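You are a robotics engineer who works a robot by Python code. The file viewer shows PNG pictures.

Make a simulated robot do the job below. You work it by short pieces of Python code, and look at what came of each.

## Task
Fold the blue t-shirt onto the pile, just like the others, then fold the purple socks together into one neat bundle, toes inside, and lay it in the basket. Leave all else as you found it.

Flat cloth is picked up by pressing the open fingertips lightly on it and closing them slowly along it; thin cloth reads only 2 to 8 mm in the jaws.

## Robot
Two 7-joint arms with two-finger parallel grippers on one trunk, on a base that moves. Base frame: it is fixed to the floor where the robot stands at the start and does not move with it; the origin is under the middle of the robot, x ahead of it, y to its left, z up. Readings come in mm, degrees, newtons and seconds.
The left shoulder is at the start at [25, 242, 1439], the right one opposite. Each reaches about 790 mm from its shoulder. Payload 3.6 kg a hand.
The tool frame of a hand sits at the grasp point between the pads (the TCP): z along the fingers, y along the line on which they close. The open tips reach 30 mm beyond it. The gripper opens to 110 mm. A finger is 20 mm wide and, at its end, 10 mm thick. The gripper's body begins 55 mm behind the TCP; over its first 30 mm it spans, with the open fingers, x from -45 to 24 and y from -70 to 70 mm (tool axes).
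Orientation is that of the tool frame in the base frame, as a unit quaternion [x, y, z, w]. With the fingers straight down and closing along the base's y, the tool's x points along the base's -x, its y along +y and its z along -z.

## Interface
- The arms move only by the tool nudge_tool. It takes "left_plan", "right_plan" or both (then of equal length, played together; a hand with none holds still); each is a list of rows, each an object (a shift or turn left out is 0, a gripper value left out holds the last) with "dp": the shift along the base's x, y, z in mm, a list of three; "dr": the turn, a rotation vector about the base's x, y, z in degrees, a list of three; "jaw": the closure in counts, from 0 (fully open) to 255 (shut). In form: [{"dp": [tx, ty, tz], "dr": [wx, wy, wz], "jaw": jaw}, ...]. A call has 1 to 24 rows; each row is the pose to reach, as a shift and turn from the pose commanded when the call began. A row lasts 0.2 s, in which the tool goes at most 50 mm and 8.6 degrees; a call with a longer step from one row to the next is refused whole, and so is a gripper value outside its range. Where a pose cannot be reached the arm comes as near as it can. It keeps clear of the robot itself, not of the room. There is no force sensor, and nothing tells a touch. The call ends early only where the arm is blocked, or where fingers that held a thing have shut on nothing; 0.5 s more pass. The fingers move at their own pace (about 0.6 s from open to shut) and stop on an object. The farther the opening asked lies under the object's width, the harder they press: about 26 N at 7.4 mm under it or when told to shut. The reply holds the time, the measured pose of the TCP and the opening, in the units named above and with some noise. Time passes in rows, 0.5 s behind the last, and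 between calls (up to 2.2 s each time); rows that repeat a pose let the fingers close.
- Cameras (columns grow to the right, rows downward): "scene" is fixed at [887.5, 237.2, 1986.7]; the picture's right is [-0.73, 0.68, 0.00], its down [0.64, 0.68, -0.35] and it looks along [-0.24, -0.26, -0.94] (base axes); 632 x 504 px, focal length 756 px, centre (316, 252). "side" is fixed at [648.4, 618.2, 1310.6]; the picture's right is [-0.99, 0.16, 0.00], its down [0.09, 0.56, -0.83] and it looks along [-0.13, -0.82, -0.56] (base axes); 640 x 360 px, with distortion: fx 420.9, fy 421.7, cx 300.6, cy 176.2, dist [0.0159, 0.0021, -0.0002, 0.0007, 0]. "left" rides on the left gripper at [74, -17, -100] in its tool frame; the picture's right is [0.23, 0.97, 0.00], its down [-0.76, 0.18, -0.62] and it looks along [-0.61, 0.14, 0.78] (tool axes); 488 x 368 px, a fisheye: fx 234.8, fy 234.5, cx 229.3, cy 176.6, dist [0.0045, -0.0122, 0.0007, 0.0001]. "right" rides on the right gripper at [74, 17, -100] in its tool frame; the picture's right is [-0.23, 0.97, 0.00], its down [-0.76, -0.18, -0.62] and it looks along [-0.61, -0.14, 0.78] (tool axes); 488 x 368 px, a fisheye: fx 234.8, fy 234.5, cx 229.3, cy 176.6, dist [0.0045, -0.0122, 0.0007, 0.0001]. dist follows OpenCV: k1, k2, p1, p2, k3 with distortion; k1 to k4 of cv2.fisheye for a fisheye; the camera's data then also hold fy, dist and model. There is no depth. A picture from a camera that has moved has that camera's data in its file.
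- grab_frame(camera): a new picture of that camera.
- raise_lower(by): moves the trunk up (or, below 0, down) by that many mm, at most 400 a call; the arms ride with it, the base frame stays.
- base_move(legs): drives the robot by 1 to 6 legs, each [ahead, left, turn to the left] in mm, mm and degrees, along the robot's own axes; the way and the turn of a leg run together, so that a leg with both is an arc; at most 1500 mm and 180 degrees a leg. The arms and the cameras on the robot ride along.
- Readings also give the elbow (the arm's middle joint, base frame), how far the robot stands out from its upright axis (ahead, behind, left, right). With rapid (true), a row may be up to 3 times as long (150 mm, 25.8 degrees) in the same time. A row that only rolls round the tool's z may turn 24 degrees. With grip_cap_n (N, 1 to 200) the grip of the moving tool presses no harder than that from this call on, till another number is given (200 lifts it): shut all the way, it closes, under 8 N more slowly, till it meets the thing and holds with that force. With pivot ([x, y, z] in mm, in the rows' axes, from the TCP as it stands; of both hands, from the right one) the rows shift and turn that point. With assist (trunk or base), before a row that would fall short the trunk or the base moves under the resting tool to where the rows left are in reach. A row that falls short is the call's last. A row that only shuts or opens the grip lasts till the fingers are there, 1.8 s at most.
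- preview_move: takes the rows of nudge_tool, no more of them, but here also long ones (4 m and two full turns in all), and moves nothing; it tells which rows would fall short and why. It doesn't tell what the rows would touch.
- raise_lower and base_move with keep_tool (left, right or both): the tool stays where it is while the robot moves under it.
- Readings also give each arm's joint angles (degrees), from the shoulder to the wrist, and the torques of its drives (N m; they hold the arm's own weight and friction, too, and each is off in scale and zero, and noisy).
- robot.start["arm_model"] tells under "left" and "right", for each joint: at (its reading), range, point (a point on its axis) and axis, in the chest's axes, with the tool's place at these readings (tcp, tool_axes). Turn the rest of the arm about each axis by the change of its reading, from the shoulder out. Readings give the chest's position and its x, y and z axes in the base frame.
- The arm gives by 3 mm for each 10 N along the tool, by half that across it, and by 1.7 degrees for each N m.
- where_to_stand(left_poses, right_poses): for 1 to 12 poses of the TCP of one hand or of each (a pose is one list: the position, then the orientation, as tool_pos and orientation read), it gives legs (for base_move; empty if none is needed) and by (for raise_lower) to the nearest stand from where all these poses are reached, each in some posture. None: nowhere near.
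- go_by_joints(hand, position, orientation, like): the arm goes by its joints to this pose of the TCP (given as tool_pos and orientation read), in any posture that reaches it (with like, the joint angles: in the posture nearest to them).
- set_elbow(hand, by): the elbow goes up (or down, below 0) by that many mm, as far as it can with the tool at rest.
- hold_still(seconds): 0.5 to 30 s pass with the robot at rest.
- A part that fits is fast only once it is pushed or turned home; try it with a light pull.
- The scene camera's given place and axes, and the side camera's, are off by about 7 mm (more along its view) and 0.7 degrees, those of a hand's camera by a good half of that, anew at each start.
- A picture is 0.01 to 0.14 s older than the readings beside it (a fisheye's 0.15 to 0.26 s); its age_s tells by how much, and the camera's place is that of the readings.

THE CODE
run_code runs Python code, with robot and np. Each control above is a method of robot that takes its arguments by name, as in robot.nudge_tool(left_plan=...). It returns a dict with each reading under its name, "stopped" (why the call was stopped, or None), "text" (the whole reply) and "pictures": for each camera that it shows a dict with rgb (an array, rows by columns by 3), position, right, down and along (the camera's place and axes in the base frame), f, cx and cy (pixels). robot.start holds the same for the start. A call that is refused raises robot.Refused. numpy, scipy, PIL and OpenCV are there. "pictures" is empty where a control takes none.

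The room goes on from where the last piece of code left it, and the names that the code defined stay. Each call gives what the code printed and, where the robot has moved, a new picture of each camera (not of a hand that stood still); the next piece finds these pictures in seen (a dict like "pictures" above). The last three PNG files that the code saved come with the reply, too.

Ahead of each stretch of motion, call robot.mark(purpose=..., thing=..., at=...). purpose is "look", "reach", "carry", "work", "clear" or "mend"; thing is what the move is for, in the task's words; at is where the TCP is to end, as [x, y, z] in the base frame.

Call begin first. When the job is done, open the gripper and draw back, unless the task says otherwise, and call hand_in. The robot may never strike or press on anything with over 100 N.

Request:
begin()

```text
The code runs in /workdir/runs/start0.
t: 0.0
left_tool_pos: [406.3, 184.3, 1041.6]
left_orientation: [0.003, 1.0, 0.0, -0.003]
left_opening: 110.0
left_joint angles: [22.4, 17.2, -28.8, 97.9, 79.6, -139.1, 84.5]
left_joint torques: [9.96, 0.87, 2.44, 5.7, 0.05, -0.19, -0.02]
left_elbow: [160.0, 321.0, 1166.9]
right_tool_pos: [391.6, -129.6, 1009.6]
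right_orientation: [-0.003, 1.0, -0.001, 0.002]
right_opening: 110.0
right_joint angles: [73.6, 27.8, -112.1, 94.6, -130.6, 73.3, -125.8]
right_joint torques: [12.01, 0.45, 6.41, 0.61, 0.19, 0.17, 0.14]
right_elbow: [296.9, -364.0, 1342.9]
trunk travel left (down, up): [-552.0, 211.0]
robot x, y, heading: [0.5, 2.0, -0.3]
stands out: [460.0, 270.0, 390.0, 440.0]
chest position: [5.9, -0.0, 1438.8]
chest axes: [[0.9999, 0.0, -0.0147], [0.0, 1.0, 0.0], [0.0147, 0.0, 0.9999]]
at 0 s; pictures: scene, right, left, side
```

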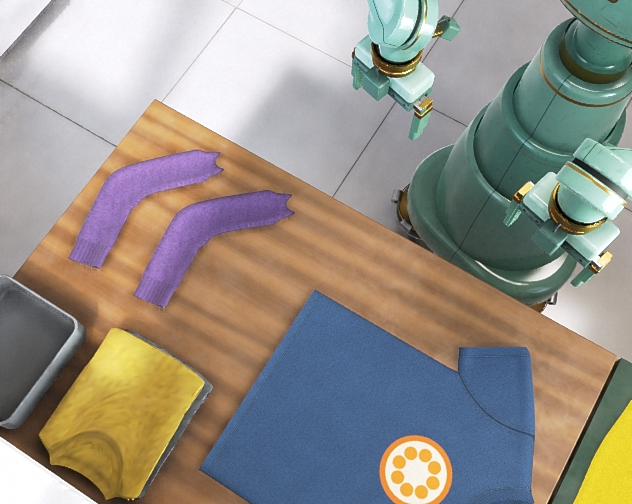

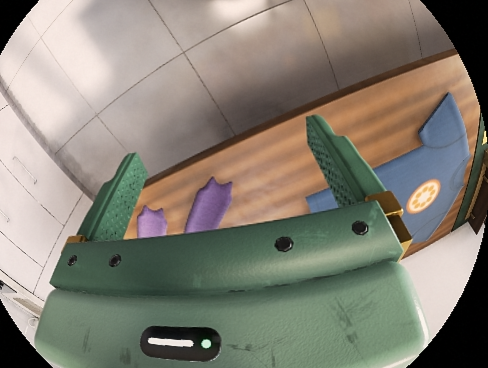

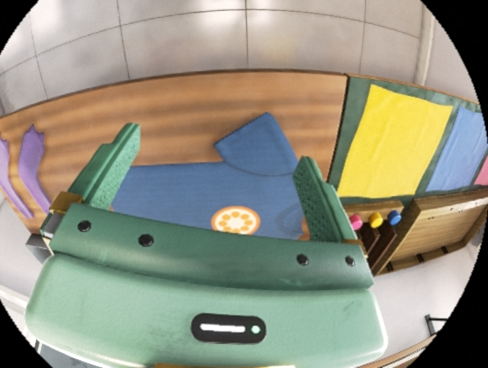

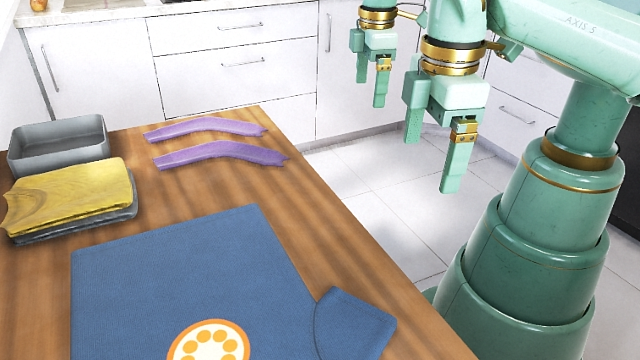

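```python
from PIL import Image
import cv2, json
print(robot.start.keys())
for k,p in robot.start['pictures'].items():
    print(k,{a:(b if a!='rgb' else b.shape) for a,b in p.items()})
print(robot.start['arm_model'])
P0=robot.start['pictures']
def save(img,name,s=2,box=None):
    im=Image.fromarray(img)
    if box: im=im.crop(box)
    im=im.resize((int(im.width*s),int(im.height*s)),Image.LANCZOS); im.save(name)
save(P0['scene']['rgb'],'a.png',2.5)
save(P0['side']['rgb'],'b.png',2.5)
save(P0['left']['rgb'],'c.png',3)
```

```text
dict_keys(['stopped', 'text', 't', 'left_tool_pos', 'left_orientation', 'left_opening', 'left_joint angles', 'left_joint torques', 'left_elbow', 'right_tool_pos', 'right_orientation', 'right_opening', 'right_joint angles', 'right_joint torques', 'right_elbow', 'trunk travel left (down, up)', 'robot x, y, heading', 'stands out', 'chest position', 'chest axes', 'pictures', 'arm_model'])
scene {'position': array([ 887.5,  237.2, 1986.7]), 'right': array([-0.7311,  0.6822,  0.    ]), 'down': array([ 0.6382,  0.684 , -0.3534]), 'along': array([-0.2411, -0.2584, -0.9355]), 'f': 756.2, 'cx': 316.0, 'cy': 252.0, 'age_s': 0.094, 'rgb': (504, 632, 3)}
right {'position': array([ 317.2, -112.7, 1108.7]), 'right': array([ 0.2218,  0.9751, -0.    ]), 'down': array([ 0.7595, -0.1727,  0.6272]), 'along': array([ 0.6115, -0.1391, -0.7788]), 'f': 234.8, 'cx': 229.3, 'cy': 176.6, 'fy': 234.5, 'dist': array([ 0.0045, -0.0122,  0.0007,  0.0001]), 'model': 'fisheye', 'age_s': 0.248, 'rgb': (368, 488, 3)}
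left {'position': array([ 332.7,  168.8, 1142.6]), 'right': array([-0.2215,  0.9752,  0.0015]), 'down': array([0.7679, 0.1735, 0.6166]), 'along': array([ 0.6011,  0.1377, -0.7872]), 'f': 234.8, 'cx': 229.3, 'cy': 176.6, 'fy': 234.5, 'dist': array([ 0.0045, -0.0122,  0.0007,  0.0001]), 'model': 'fisheye', 'age_s': 0.204, 'rgb': (368, 488, 3)}
side {'position': array([ 648.4,  618.2, 1310.6]), 'right': array([-0.987 ,  0.1607,  0.    ]), 'down': array([ 0.0904,  0.5553, -0.8267]), 'along': array([-0.1329, -0.816 , -0.5626]), 'f': 420.9, 'cx': 300.6, 'cy': 176.2, 'fy': 421.7, 'dist': array([ 0.0159,  0.0021, -0.0002,  0.0007,  0.    ]), 'model': 'radial', 'age_s': 0.103, 'rgb': (360, 640, 3)}
{'left': {'at': [22.42, 17.21, -28.77, 97.93, 79.64, -139.09, 84.52], 'range': [[-66.0, 170.0], [-23.0, 147.0], [-147.0, 147.0], [2.0, 144.0], [-164.0, 164.0], [-164.0, 164.0], [-172.0, 172.0]], 'point': [[19.4, 173.7, 0.2], [19.4, 241.8, 0.2], [53.6, 269.4, -82.4], [158.4, 320.6, -269.3], [246.7, 281.6, -264.2], [404.6, 184.5, -201.0], [405.0, 184.5, -256.0]], 'axis': [[0.0, -1.0, 0.0], [0.9243, 0.0, 0.3817], [-0.3646, -0.2958, 0.8829], [-0.3458, -0.8374, -0.4234], [-0.806, 0.4961, -0.3228], [-0.8662, -0.0779, 0.4937], [-0.0075, 0.0004, 1.0]], 'slides': [False, False, False, False, False, False, False], 'tcp': [406.0, 184.4, -391.0], 'tool_axes': [[-1.0, 0.0055, -0.0075], [0.0055, 1.0, -0.0003], [0.0075, -0.0004, -1.0]]}, 'right': {'at': [73.57, 27.83, -112.13, 94.56, -130.62, 73.25, -125.85], 'range': [[-66.0, 170.0], [-23.0, 147.0], [-147.0, 147.0], [2.0, 144.0], [-164.0, 164.0], [-164.0, 164.0], [-172.0, 172.0]], 'point': [[19.4, -173.6, 0.3], [19.4, -241.7, 0.3], [98.9, -285.4, -23.1], [293.1, -363.5, -91.7], [340.6, -296.5, -142.7], [387.7, -129.3, -233.2], [388.8, -129.3, -288.2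]], 'axis': [[0.0, -1.0, 0.0], [-0.2824, 0.0, -0.9593], [0.8483, -0.4669, -0.2497], [0.4303, 0.3331, 0.839], [0.2402, 0.8537, -0.4621], [-0.6944, 0.5024, -0.5152], [0.0209, -0.001, -0.9998]], 'slides': [False, False, False, False, False, False, False], 'tcp': [391.6, -129.5, -423.2], 'tool_axes': [[-0.9998, -0.0061, -0.0209], [-0.006, 1.0, -0.0011], [0.0209, -0.001, -0.9998]]}}
at 0 s; pictures: a.png, b.png, c.png
```

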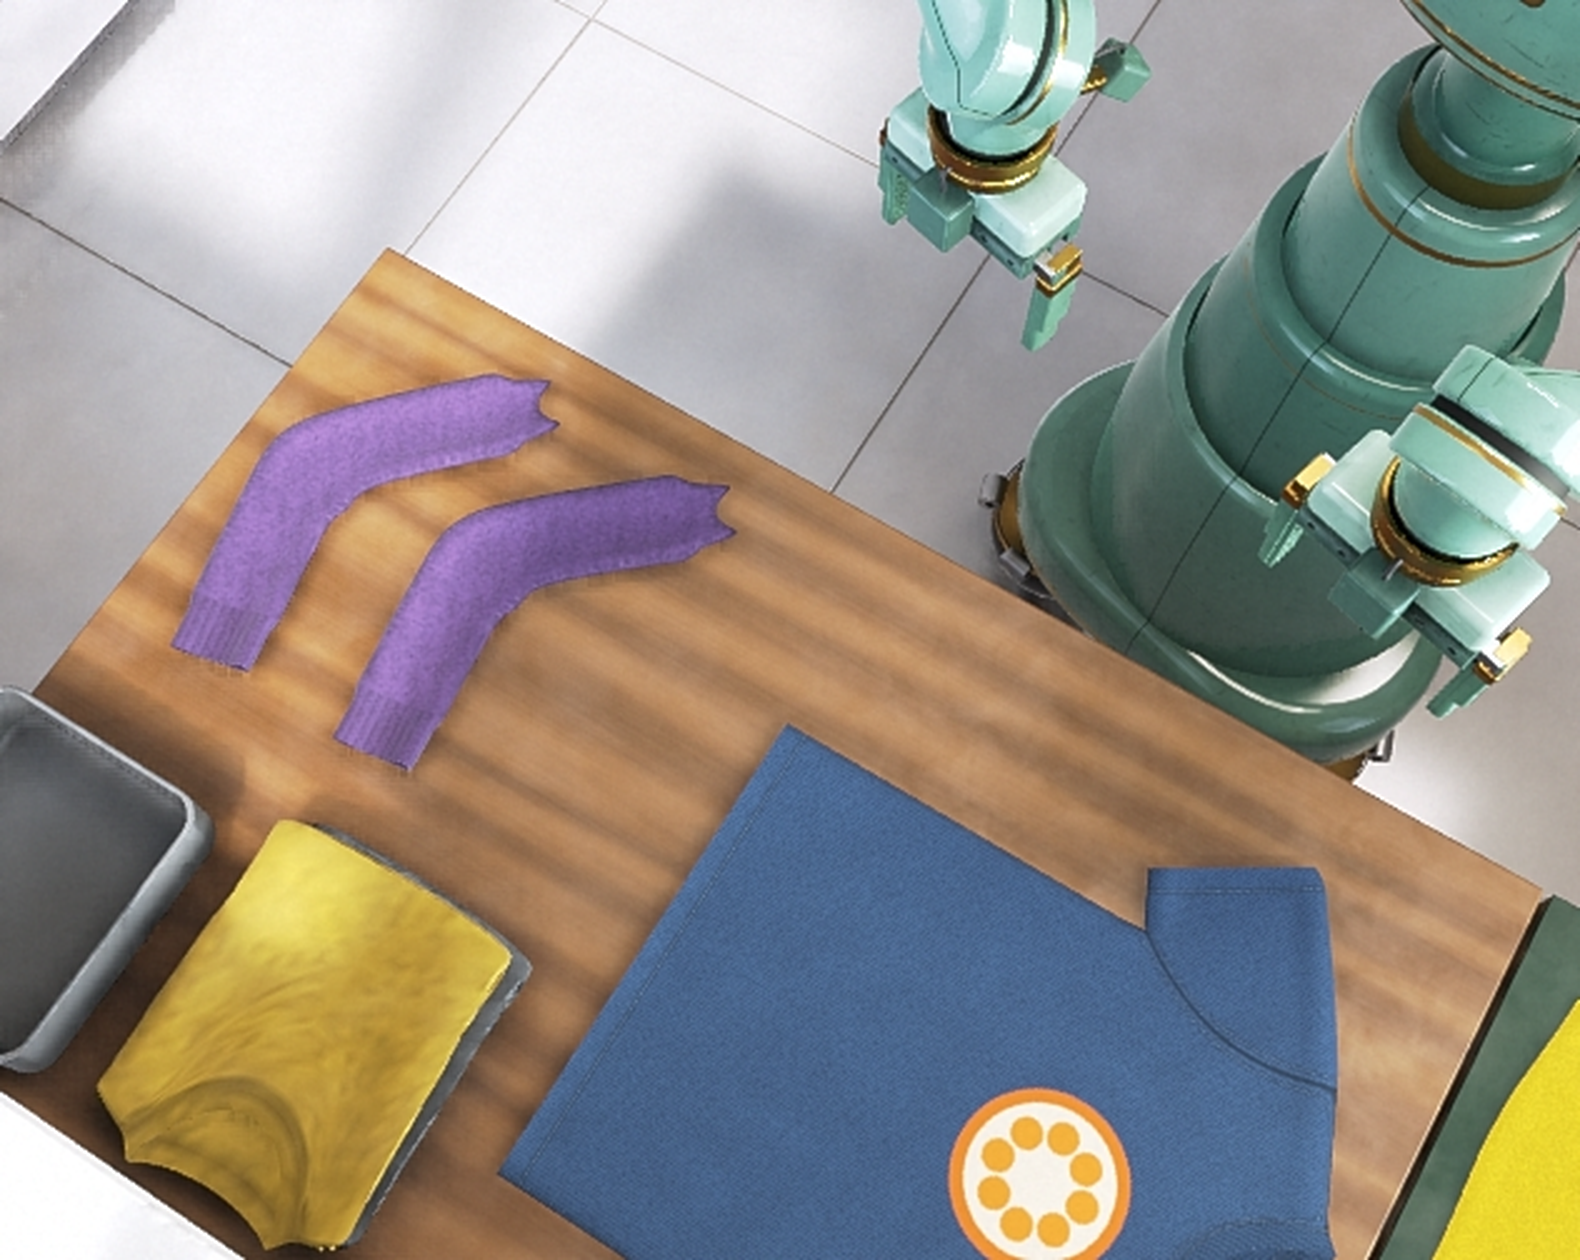

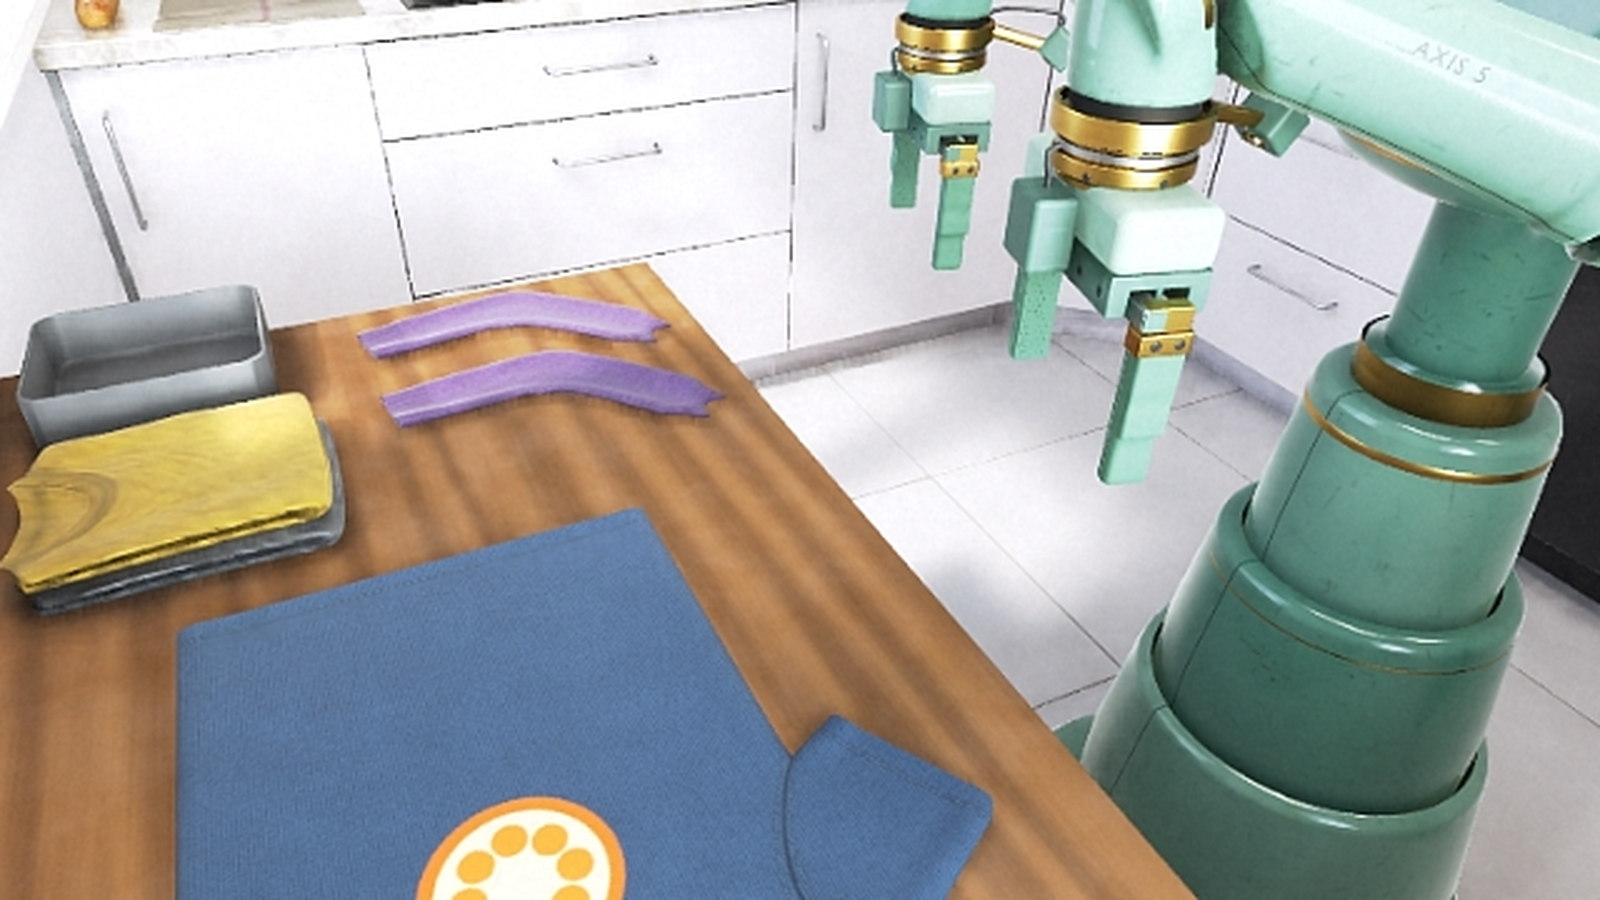

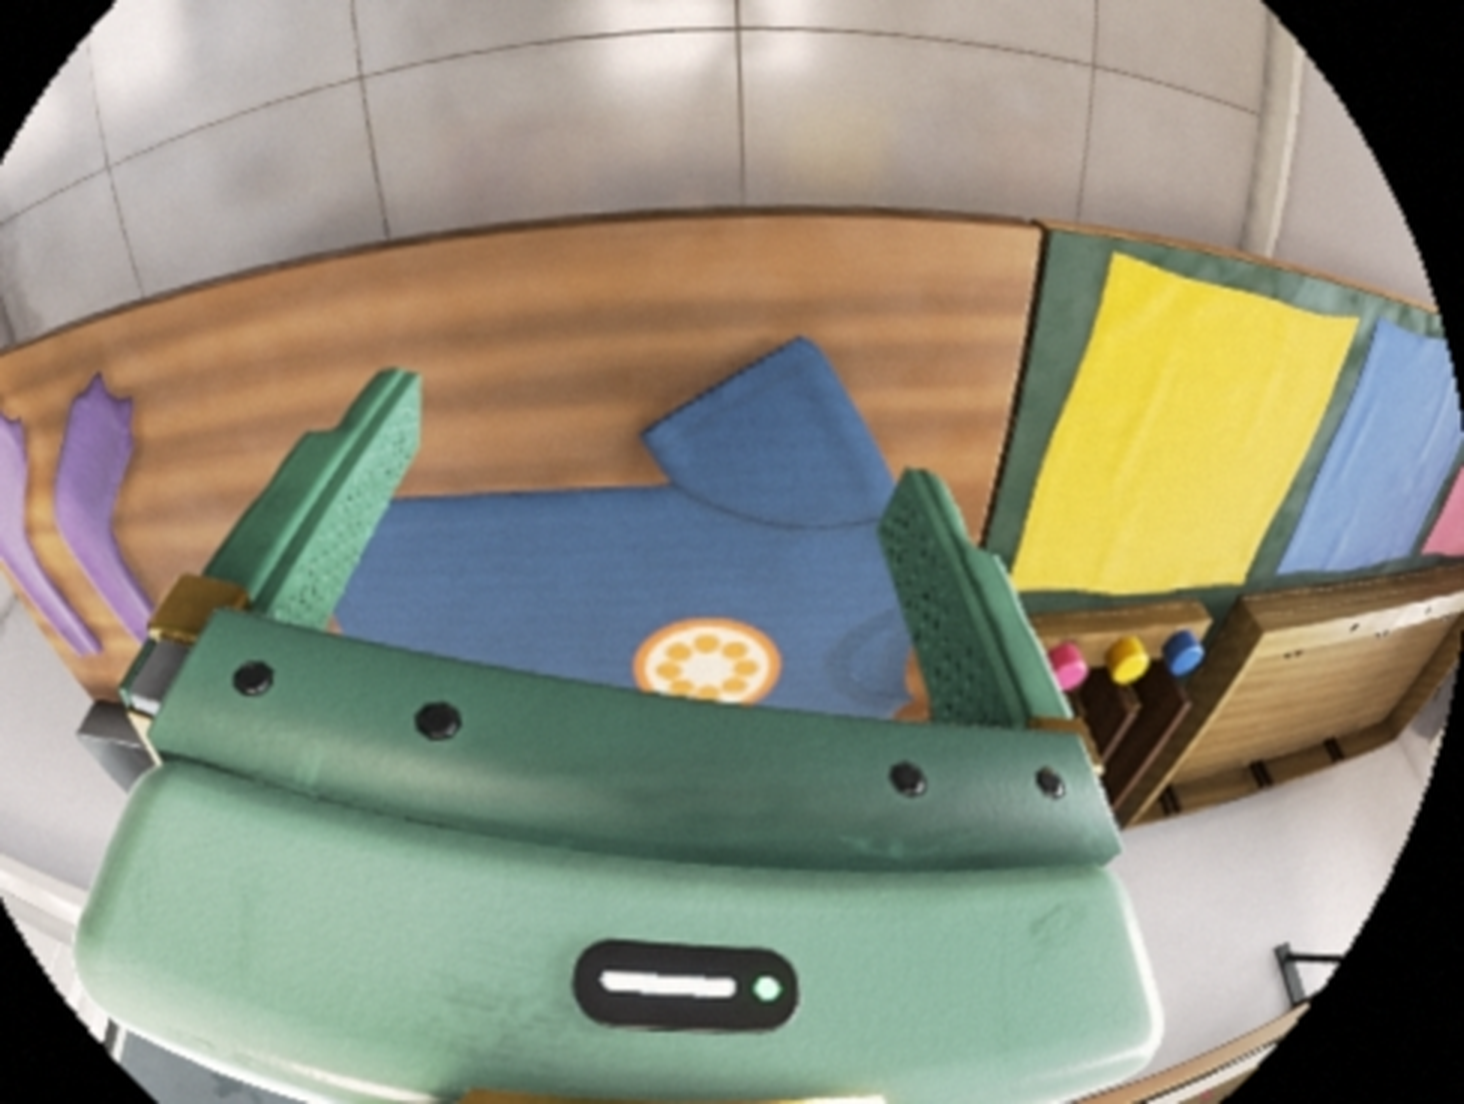

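```python
def ray(p,u,v):
    f=p['f']; fy=p.get('fy',f)
    K=np.array([[f,0,p['cx']],[0,fy,p['cy']],[0,0,1.]])
    pt=np.array([[[u,v]]],float)
    if p.get('model')=='fisheye':
        xd,yd=(u-p['cx'])/f,(v-p['cy'])/fy
        td=np.hypot(xd,yd); k=p['dist']; t=td
        for _ in range(20):
            t=td/(1+k[0]*t**2+k[1]*t**4+k[2]*t**6+k[3]*t**8)
        d=np.array([np.sin(t)*xd/max(td,1e-9),np.sin(t)*yd/max(td,1e-9),np.cos(t)])
    elif 'dist' in p:
        x,y=cv2.undistortPoints(pt,K,np.array(p['dist'],float))[0,0]; d=np.array([x,y,1])
    else: d=np.array([(u-p['cx'])/f,(v-p['cy'])/fy,1])
    w=d[0]*np.array(p['right'])+d[1]*np.array(p['down'])+d[2]*np.array(p['along'])
    return np.array(p['position'],float),w/np.linalg.norm(w)
def proj(p,X):
    X=np.atleast_2d(np.array(X,float))-np.array(p['position'])
    x,y,z=X@np.array(p['right']),X@np.array(p['down']),X@np.array(p['along'])
    f=p['f']; fy=p.get('fy',f)
    if p.get('model')=='fisheye':
        r=np.hypot(x,y); t=np.arctan2(r,z); k=p['dist']
        td=t*(1+k[0]*t**2+k[1]*t**4+k[2]*t**6+k[3]*t**8)
        a,b=td*x/np.maximum(r,1e-9),td*y/np.maximum(r,1e-9)
    elif 'dist' in p:
        k1,k2,p1,p2,k3=p['dist']; a,b=x/z,y/z; r2=a*a+b*b; s=1+k1*r2+k2*r2**2+k3*r2**3
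        a,b=a*s+2*p1*a*b+p2*(r2+2*a*a), b*s+p1*(r2+2*b*b)+2*p2*a*b
    else: a,b=x/z,y/z
    return np.stack([p['cx']+f*a,p['cy']+fy*b],-1)
def onz(p,u,v,z):
    o,d=ray(p,u,v); return o+d*(z-o[2])/d[2]
def tri(obs):
    A=np.zeros((3,3));b=np.zeros(3);R=[ray(*o) for o in obs]
    for o,d in R:
        M=np.eye(3)-np.outer(d,d);A+=M;b+=M@o
    X=np.linalg.solve(A,b)
    return X.round(1),[round(float(np.linalg.norm(np.cross(X-o,d))),1) for o,d in R]
S,D,L,Rr=P0['scene'],P0['side'],P0['left'],P0['right']
feat={'hem near':[(S,789/2.5,724/2.5),(D,640/2.5,507/2.5)],
'hem far':[(S,499/2.5,1172/2.5),(D,178/2.5,632/2.5)],
'armpit':[(S,1145/2.5,931/2.5),(D,793/2.5,755/2.5),(L,668/3,484/3)],
'sl1':[(S,1148/2.5,868/2.5),(D,833/2.5,714/2.5),(L,641/3,435/3)],
'sl2':[(S,1319/2.5,868/2.5),(D,993/2.5,798/2.5),(L,804/3,336/3)],
'logo':[(S,1040/2.5,1180/2.5),(L,707/3,667/3)],
'tabcorner':[(S,388/2.5,247/2.5),(D,646/2.5,263/2.5)],
'tabcornerL':[(S,1541/2.5,888/2.5),(L,1038/3,225/3)],
'toe1':[(S,729/2.5,486/2.5),(D,725/2.5,397/2.5),(L,99/3,373/3)],
'cuff1':[(S,410/2.5,769/2.5),(D,396/2.5,427/2.5)],
'pile y nr':[(S,510/2.5,953/2.5),(D,331/2.5,505/2.5)],
'pile y nr2':[(S,281/2.5,822/2.5),(D,303/2.5,394/2.5)],
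'pile collar1':[(S,128/2.5,1160/2.5),(D,8/2.5,487/2.5)],
}
for k,o in feat.items(): print(k,tri(o))
```

```text
hem near (array([628.8, -41.8, 802.5]), [1.0, 1.0])
hem far (array([948.7,  45.5, 802. ]), [1.1, 1.1])
armpit (array([558.4, 211.4, 803.5]), [1.1, 2.5, 3.2])
sl1 (array([528.1, 187.3, 806.4]), [2.2, 2.2, 1.8])
sl2 (array([450.5, 259.8, 805. ]), [3.3, 2.7, 3.4])
logo (array([714.2, 271.4, 802.5]), [1.0, 1.0])
tabcorner (array([ 589.4, -512. ,  793.1]), [1.1, 1.1])
tabcornerL (array([355.6, 362.2, 803.9]), [3.2, 3.2])
toe1 (array([ 543.6, -190.2,  805.4]), [4.9, 2.7, 5.1])
cuff1 (array([ 830.2, -187.1,  804.2]), [0.8, 0.8])
pile y nr (array([858.6, -45.2, 829.4]), [1.3, 1.3])
pile y nr2 (array([ 908.9, -207.3,  831.5]), [3.3, 3.3])
pile collar1 (array([1102.1, -105.4,  830.6]), [2.3, 2.3])
at 0 s; pictures: none, as the robot has not moved
```

```python
from PIL import ImageDraw
def ortho(p,z=802,xr=(300,1200),yr=(-600,550),s=1.2,grid=True,name=None,pts=None):
    # up = +x, left = +y
    H=int((xr[1]-xr[0])*s);W=int((yr[1]-yr[0])*s)
    xx=xr[1]-(np.arange(H)+.5)/s; yy=yr[1]-(np.arange(W)+.5)/s
    X,Y=np.meshgrid(xx,yy,indexing='ij')
    uv=proj(p,np.stack([X.ravel(),Y.ravel(),np.full(X.size,z)],-1)).reshape(H,W,2).astype(np.float32)
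    img=cv2.remap(p['rgb'],uv[...,0],uv[...,1],cv2.INTER_CUBIC)
    im=Image.fromarray(img); d=ImageDraw.Draw(im,'RGBA')
    if grid:
        st=100 if s<2 else 50
        for x in range(int(np.ceil(xr[0]/st)*st),int(xr[1])+1,st):
            r=(xr[1]-x)*s; d.line([(0,r),(W,r)],fill=(255,255,255,70)); d.text((2,r+1),str(x),fill=(255,0,0,255))
        for y in range(int(np.ceil(yr[0]/st)*st),int(yr[1])+1,st):
            c=(yr[1]-y)*s; d.line([(c,0),(c,H)],fill=(255,255,255,70)); d.text((c+2,2),str(y),fill=(255,0,0,255))
    if pts is not None:
        for q in pts:
            c=(yr[1]-q[1])*s;r=(xr[1]-q[0])*s; d.ellipse([c-3,r-3,c+3,r+3],fill=(255,0,0,255))
    if name: im.save(name)
    return im
ortho(S,name='a.png');ortho(D,name='b.png');ortho(L,name='c.png');
```

```text
at 0 s; pictures: a.png, b.png, c.png
```

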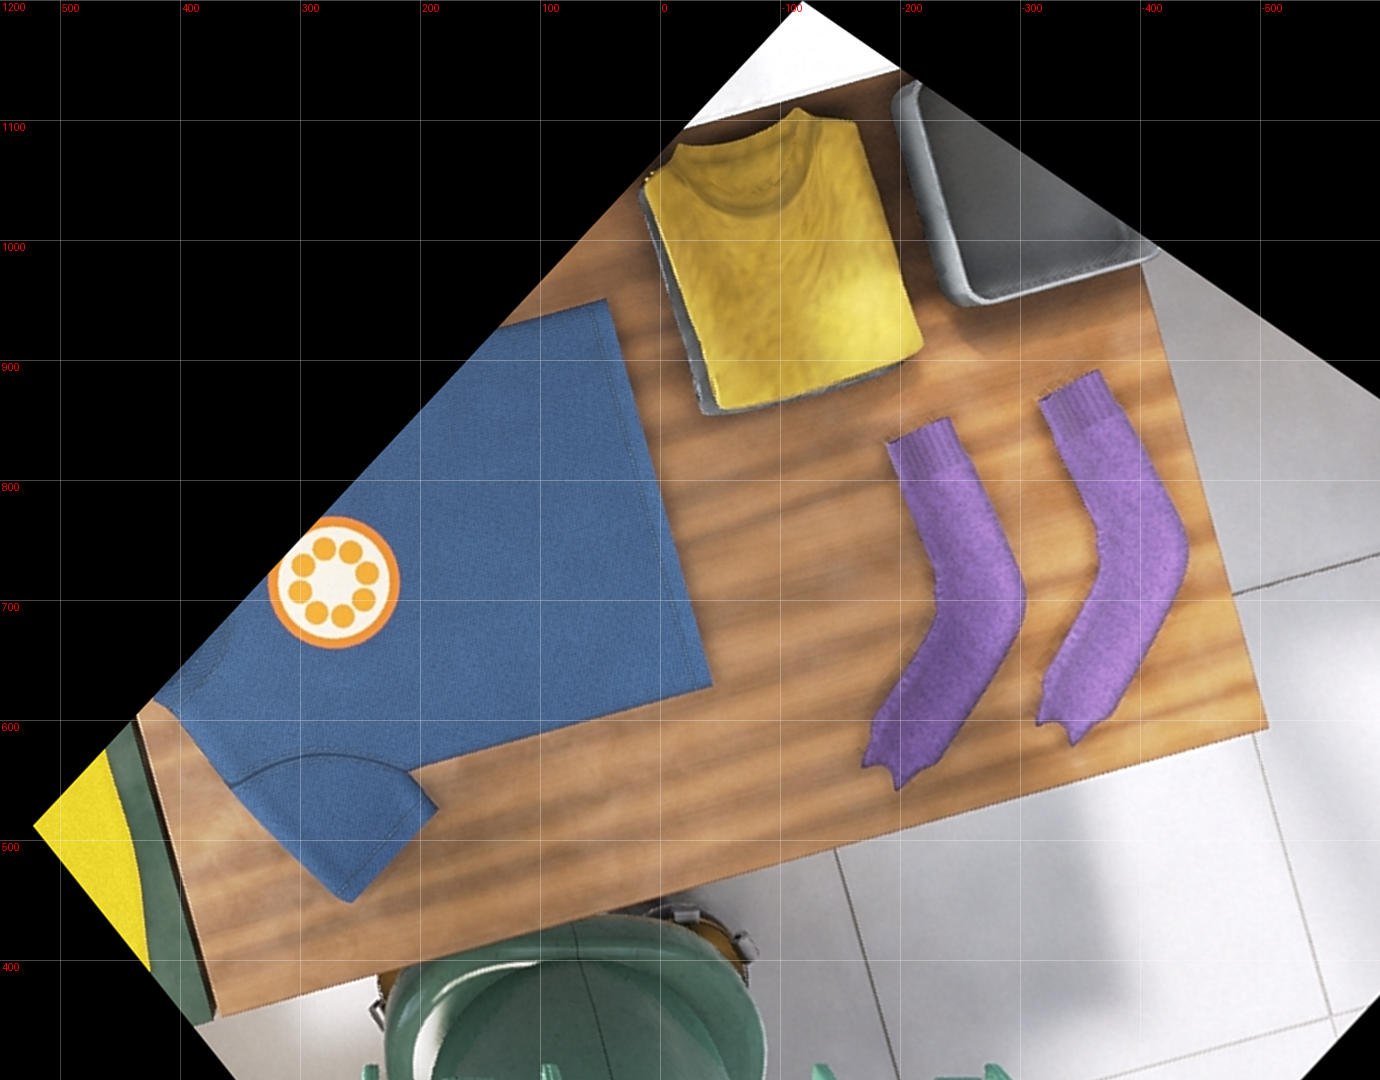

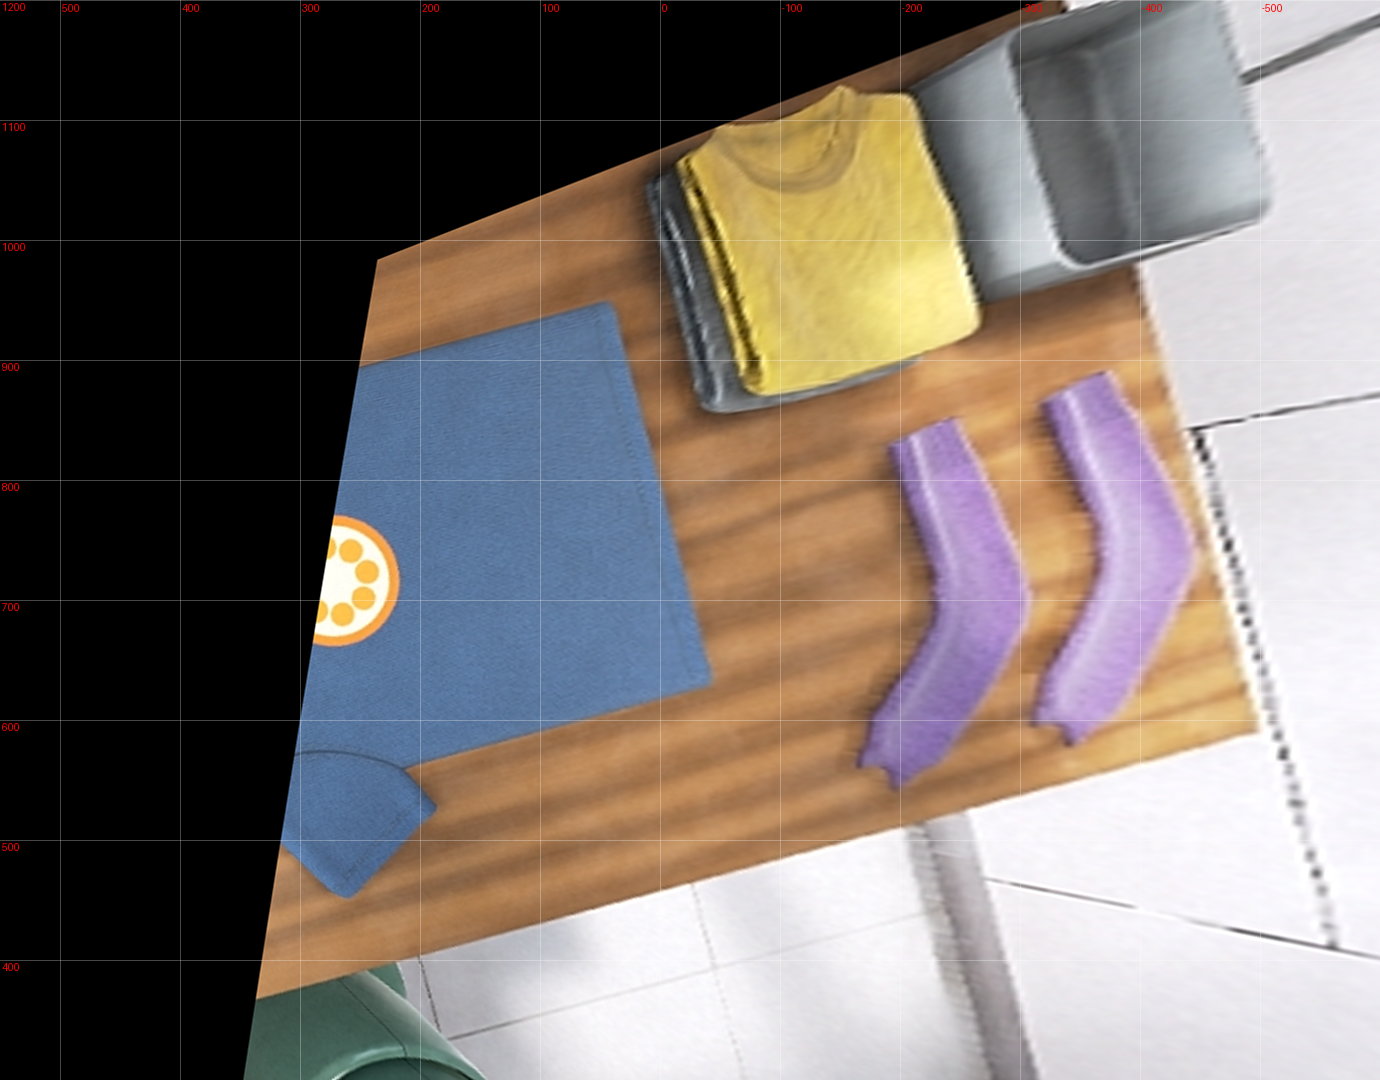

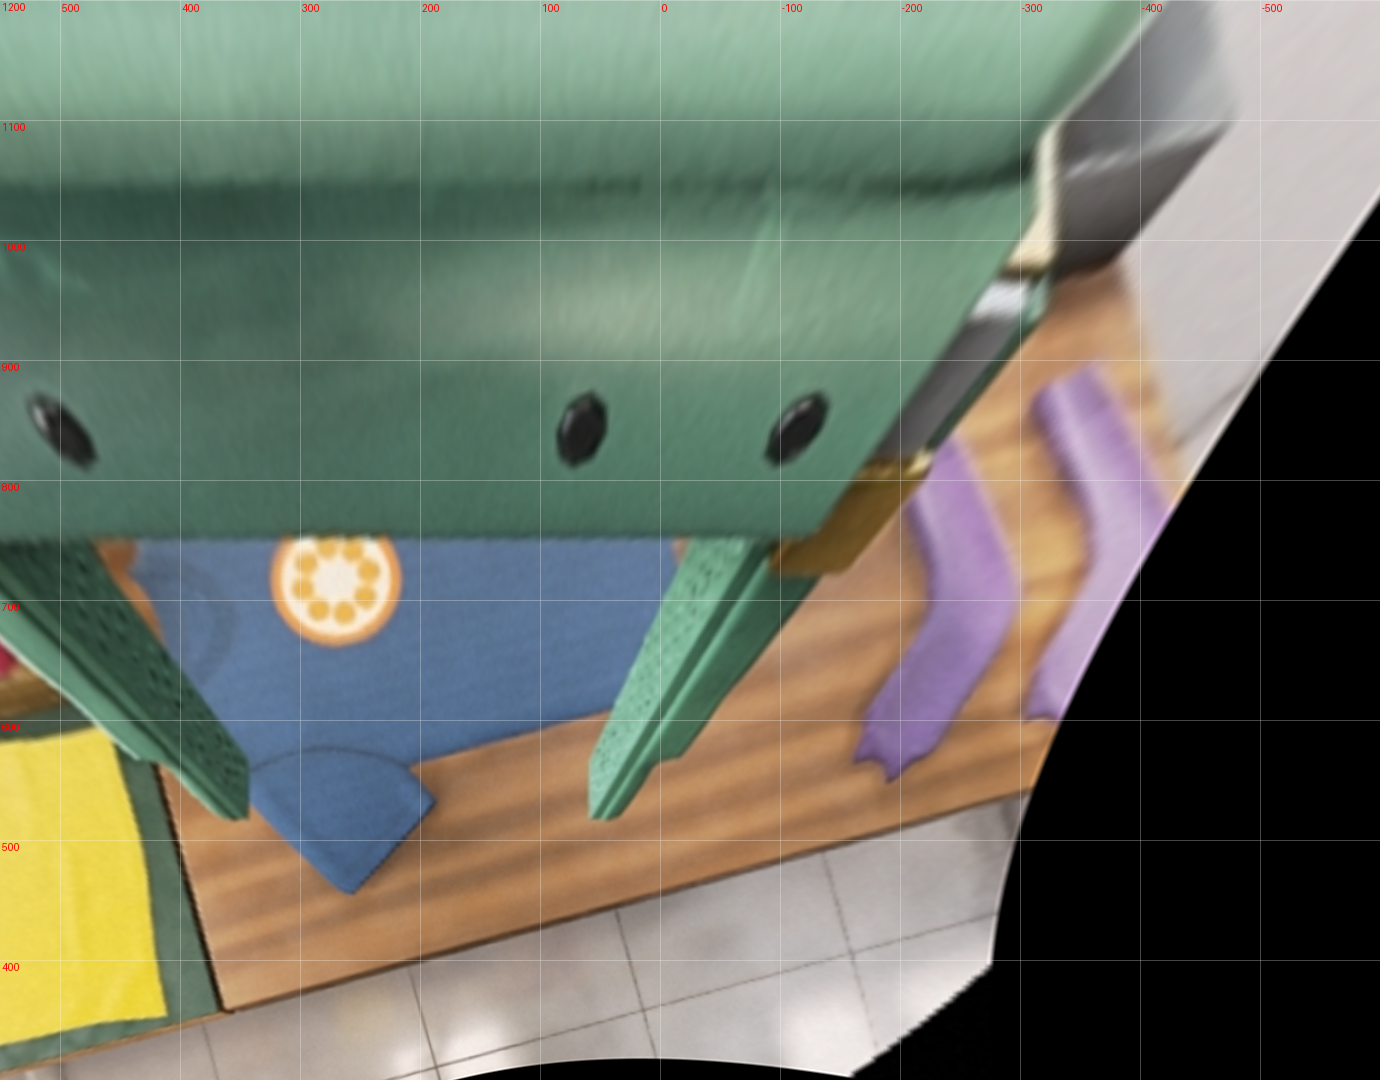

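```python
from scipy.spatial.transform import Rotation as Rot
TH=np.radians(15.3)
U=np.array([np.cos(TH),np.sin(TH),0]);V=np.array([-np.sin(TH),np.cos(TH),0]);Z=np.array([0,0,1.])
RT=np.stack([U,V,Z],1)
def W(u,v=None,z=None):
    if v is None: return RT@np.array(u,float)
    return RT@np.array([u,v,z],float)
def T(X): return RT.T@np.array(X,float)
def tview(p,z=802,ur=(400,1100),vr=(-700,350),s=1.4,grid=True,name=None,pts=None,st=50):
    H=int((ur[1]-ur[0])*s);Wd=int((vr[1]-vr[0])*s)
    uu=ur[1]-(np.arange(H)+.5)/s; vv=vr[1]-(np.arange(Wd)+.5)/s
    A,B=np.meshgrid(uu,vv,indexing='ij')
    X=np.stack([A.ravel(),B.ravel(),np.full(A.size,z)],-1)@RT.T
    uv=proj(p,X).reshape(H,Wd,2).astype(np.float32)
    img=cv2.remap(p['rgb'],uv[...,0],uv[...,1],cv2.INTER_CUBIC)
    im=Image.fromarray(img); d=ImageDraw.Draw(im,'RGBA')
    if grid:
        for x in range(int(np.ceil(ur[0]/st)*st),int(ur[1])+1,st):
            r=(ur[1]-x)*s; d.line([(0,r),(Wd,r)],fill=(255,255,255,50)); d.text((2,r+1),str(x),fill=(255,0,0,255),font_size=14)
        for y in range(int(np.ceil(vr[0]/st)*st),int(vr[1])+1,st):
            c=(vr[1]-y)*s; d.line([(c,0),(c,H)],fill=(255,255,255,50)); d.text((c+2,2),str(y),fill=(255,0,0,255),font_size=14)
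    if pts is not None:
        for q in pts:
            c=(vr[1]-q[1])*s;r=(ur[1]-q[0])*s; d.ellipse([c-3,r-3,c+3,r+3],fill=(255,0,0,255))
    if name: im.save(name)
    return im
tview(S,name='a.png')
a=tview(S,z=830,ur=(780,1080),vr=(-480,-230),s=3,grid=False); b=tview(D,z=830,ur=(780,1080),vr=(-480,-230),s=3,grid=False)
im=Image.new('RGB',(1500,900)); im.paste(a,(0,0)); im.paste(b,(750,0)); im.save('b.png')
save(D['rgb'],'c.png',8,(0,110,170,260))
Rdown=Rot.from_quat([0,1,0,0])
def ori(yaw=0,tilt=0,roll=0):
    # tool down, then roll about own z (yaw, table frame); tilt: fingers lean toward +u; roll: fingers lean toward +v
    return Rot.from_matrix(RT)*Rot.from_euler('x',roll,degrees=True)*Rot.from_euler('y',-tilt,degrees=True)*Rot.from_euler('z',yaw,degrees=True)*Rdown
def pose(u,v,z,R): return list(W(u,v,z).round(1))+list(R.as_quat().round(4))
for u in (700,800,900,1000):
  for t in (0,30,50):
    try: r=robot.where_to_stand(right_poses=[[float(x) for x in pose(u,-350,850,ori(0,t))]]); print(u,t,r if not isinstance(r,dict) else r.get('text'))
    except Exception as e: print(e)
```

```text
700 0 legs: [[225.0, 0.0, 0.0]]
by: -300.0
700 30 legs: [[75.0, 0.0, 0.0]]
by: -400.0
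700 50 legs: []
by: -500.0
800 0 legs: [[300.0, 75.0, 0.0]]
by: -300.0
800 30 legs: [[225.0, 0.0, 0.0]]
by: -300.0
800 50 legs: [[75.0, 0.0, 0.0]]
by: -500.0
900 0 legs: [[375.0, 0.0, 0.0], [0.0, 0.0, 15.0]]
by: -300.0
900 30 legs: [[225.0, 0.0, 0.0], [0.0, 0.0, 15.0]]
by: -400.0
900 50 legs: [[225.0, 0.0, 0.0]]
by: -400.0
1000 0 legs: [[375.0, -150.0, 0.0], [0.0, 0.0, 60.0]]
by: -300.0
1000 30 legs: [[375.0, 0.0, 0.0], [0.0, 0.0, 15.0]]
by: -300.0
1000 50 legs: [[375.0, 0.0, 0.0], [0.0, 0.0, 15.0]]
by: -300.0
at 0 s; pictures: scene, side, a.png, b.png, c.png
```

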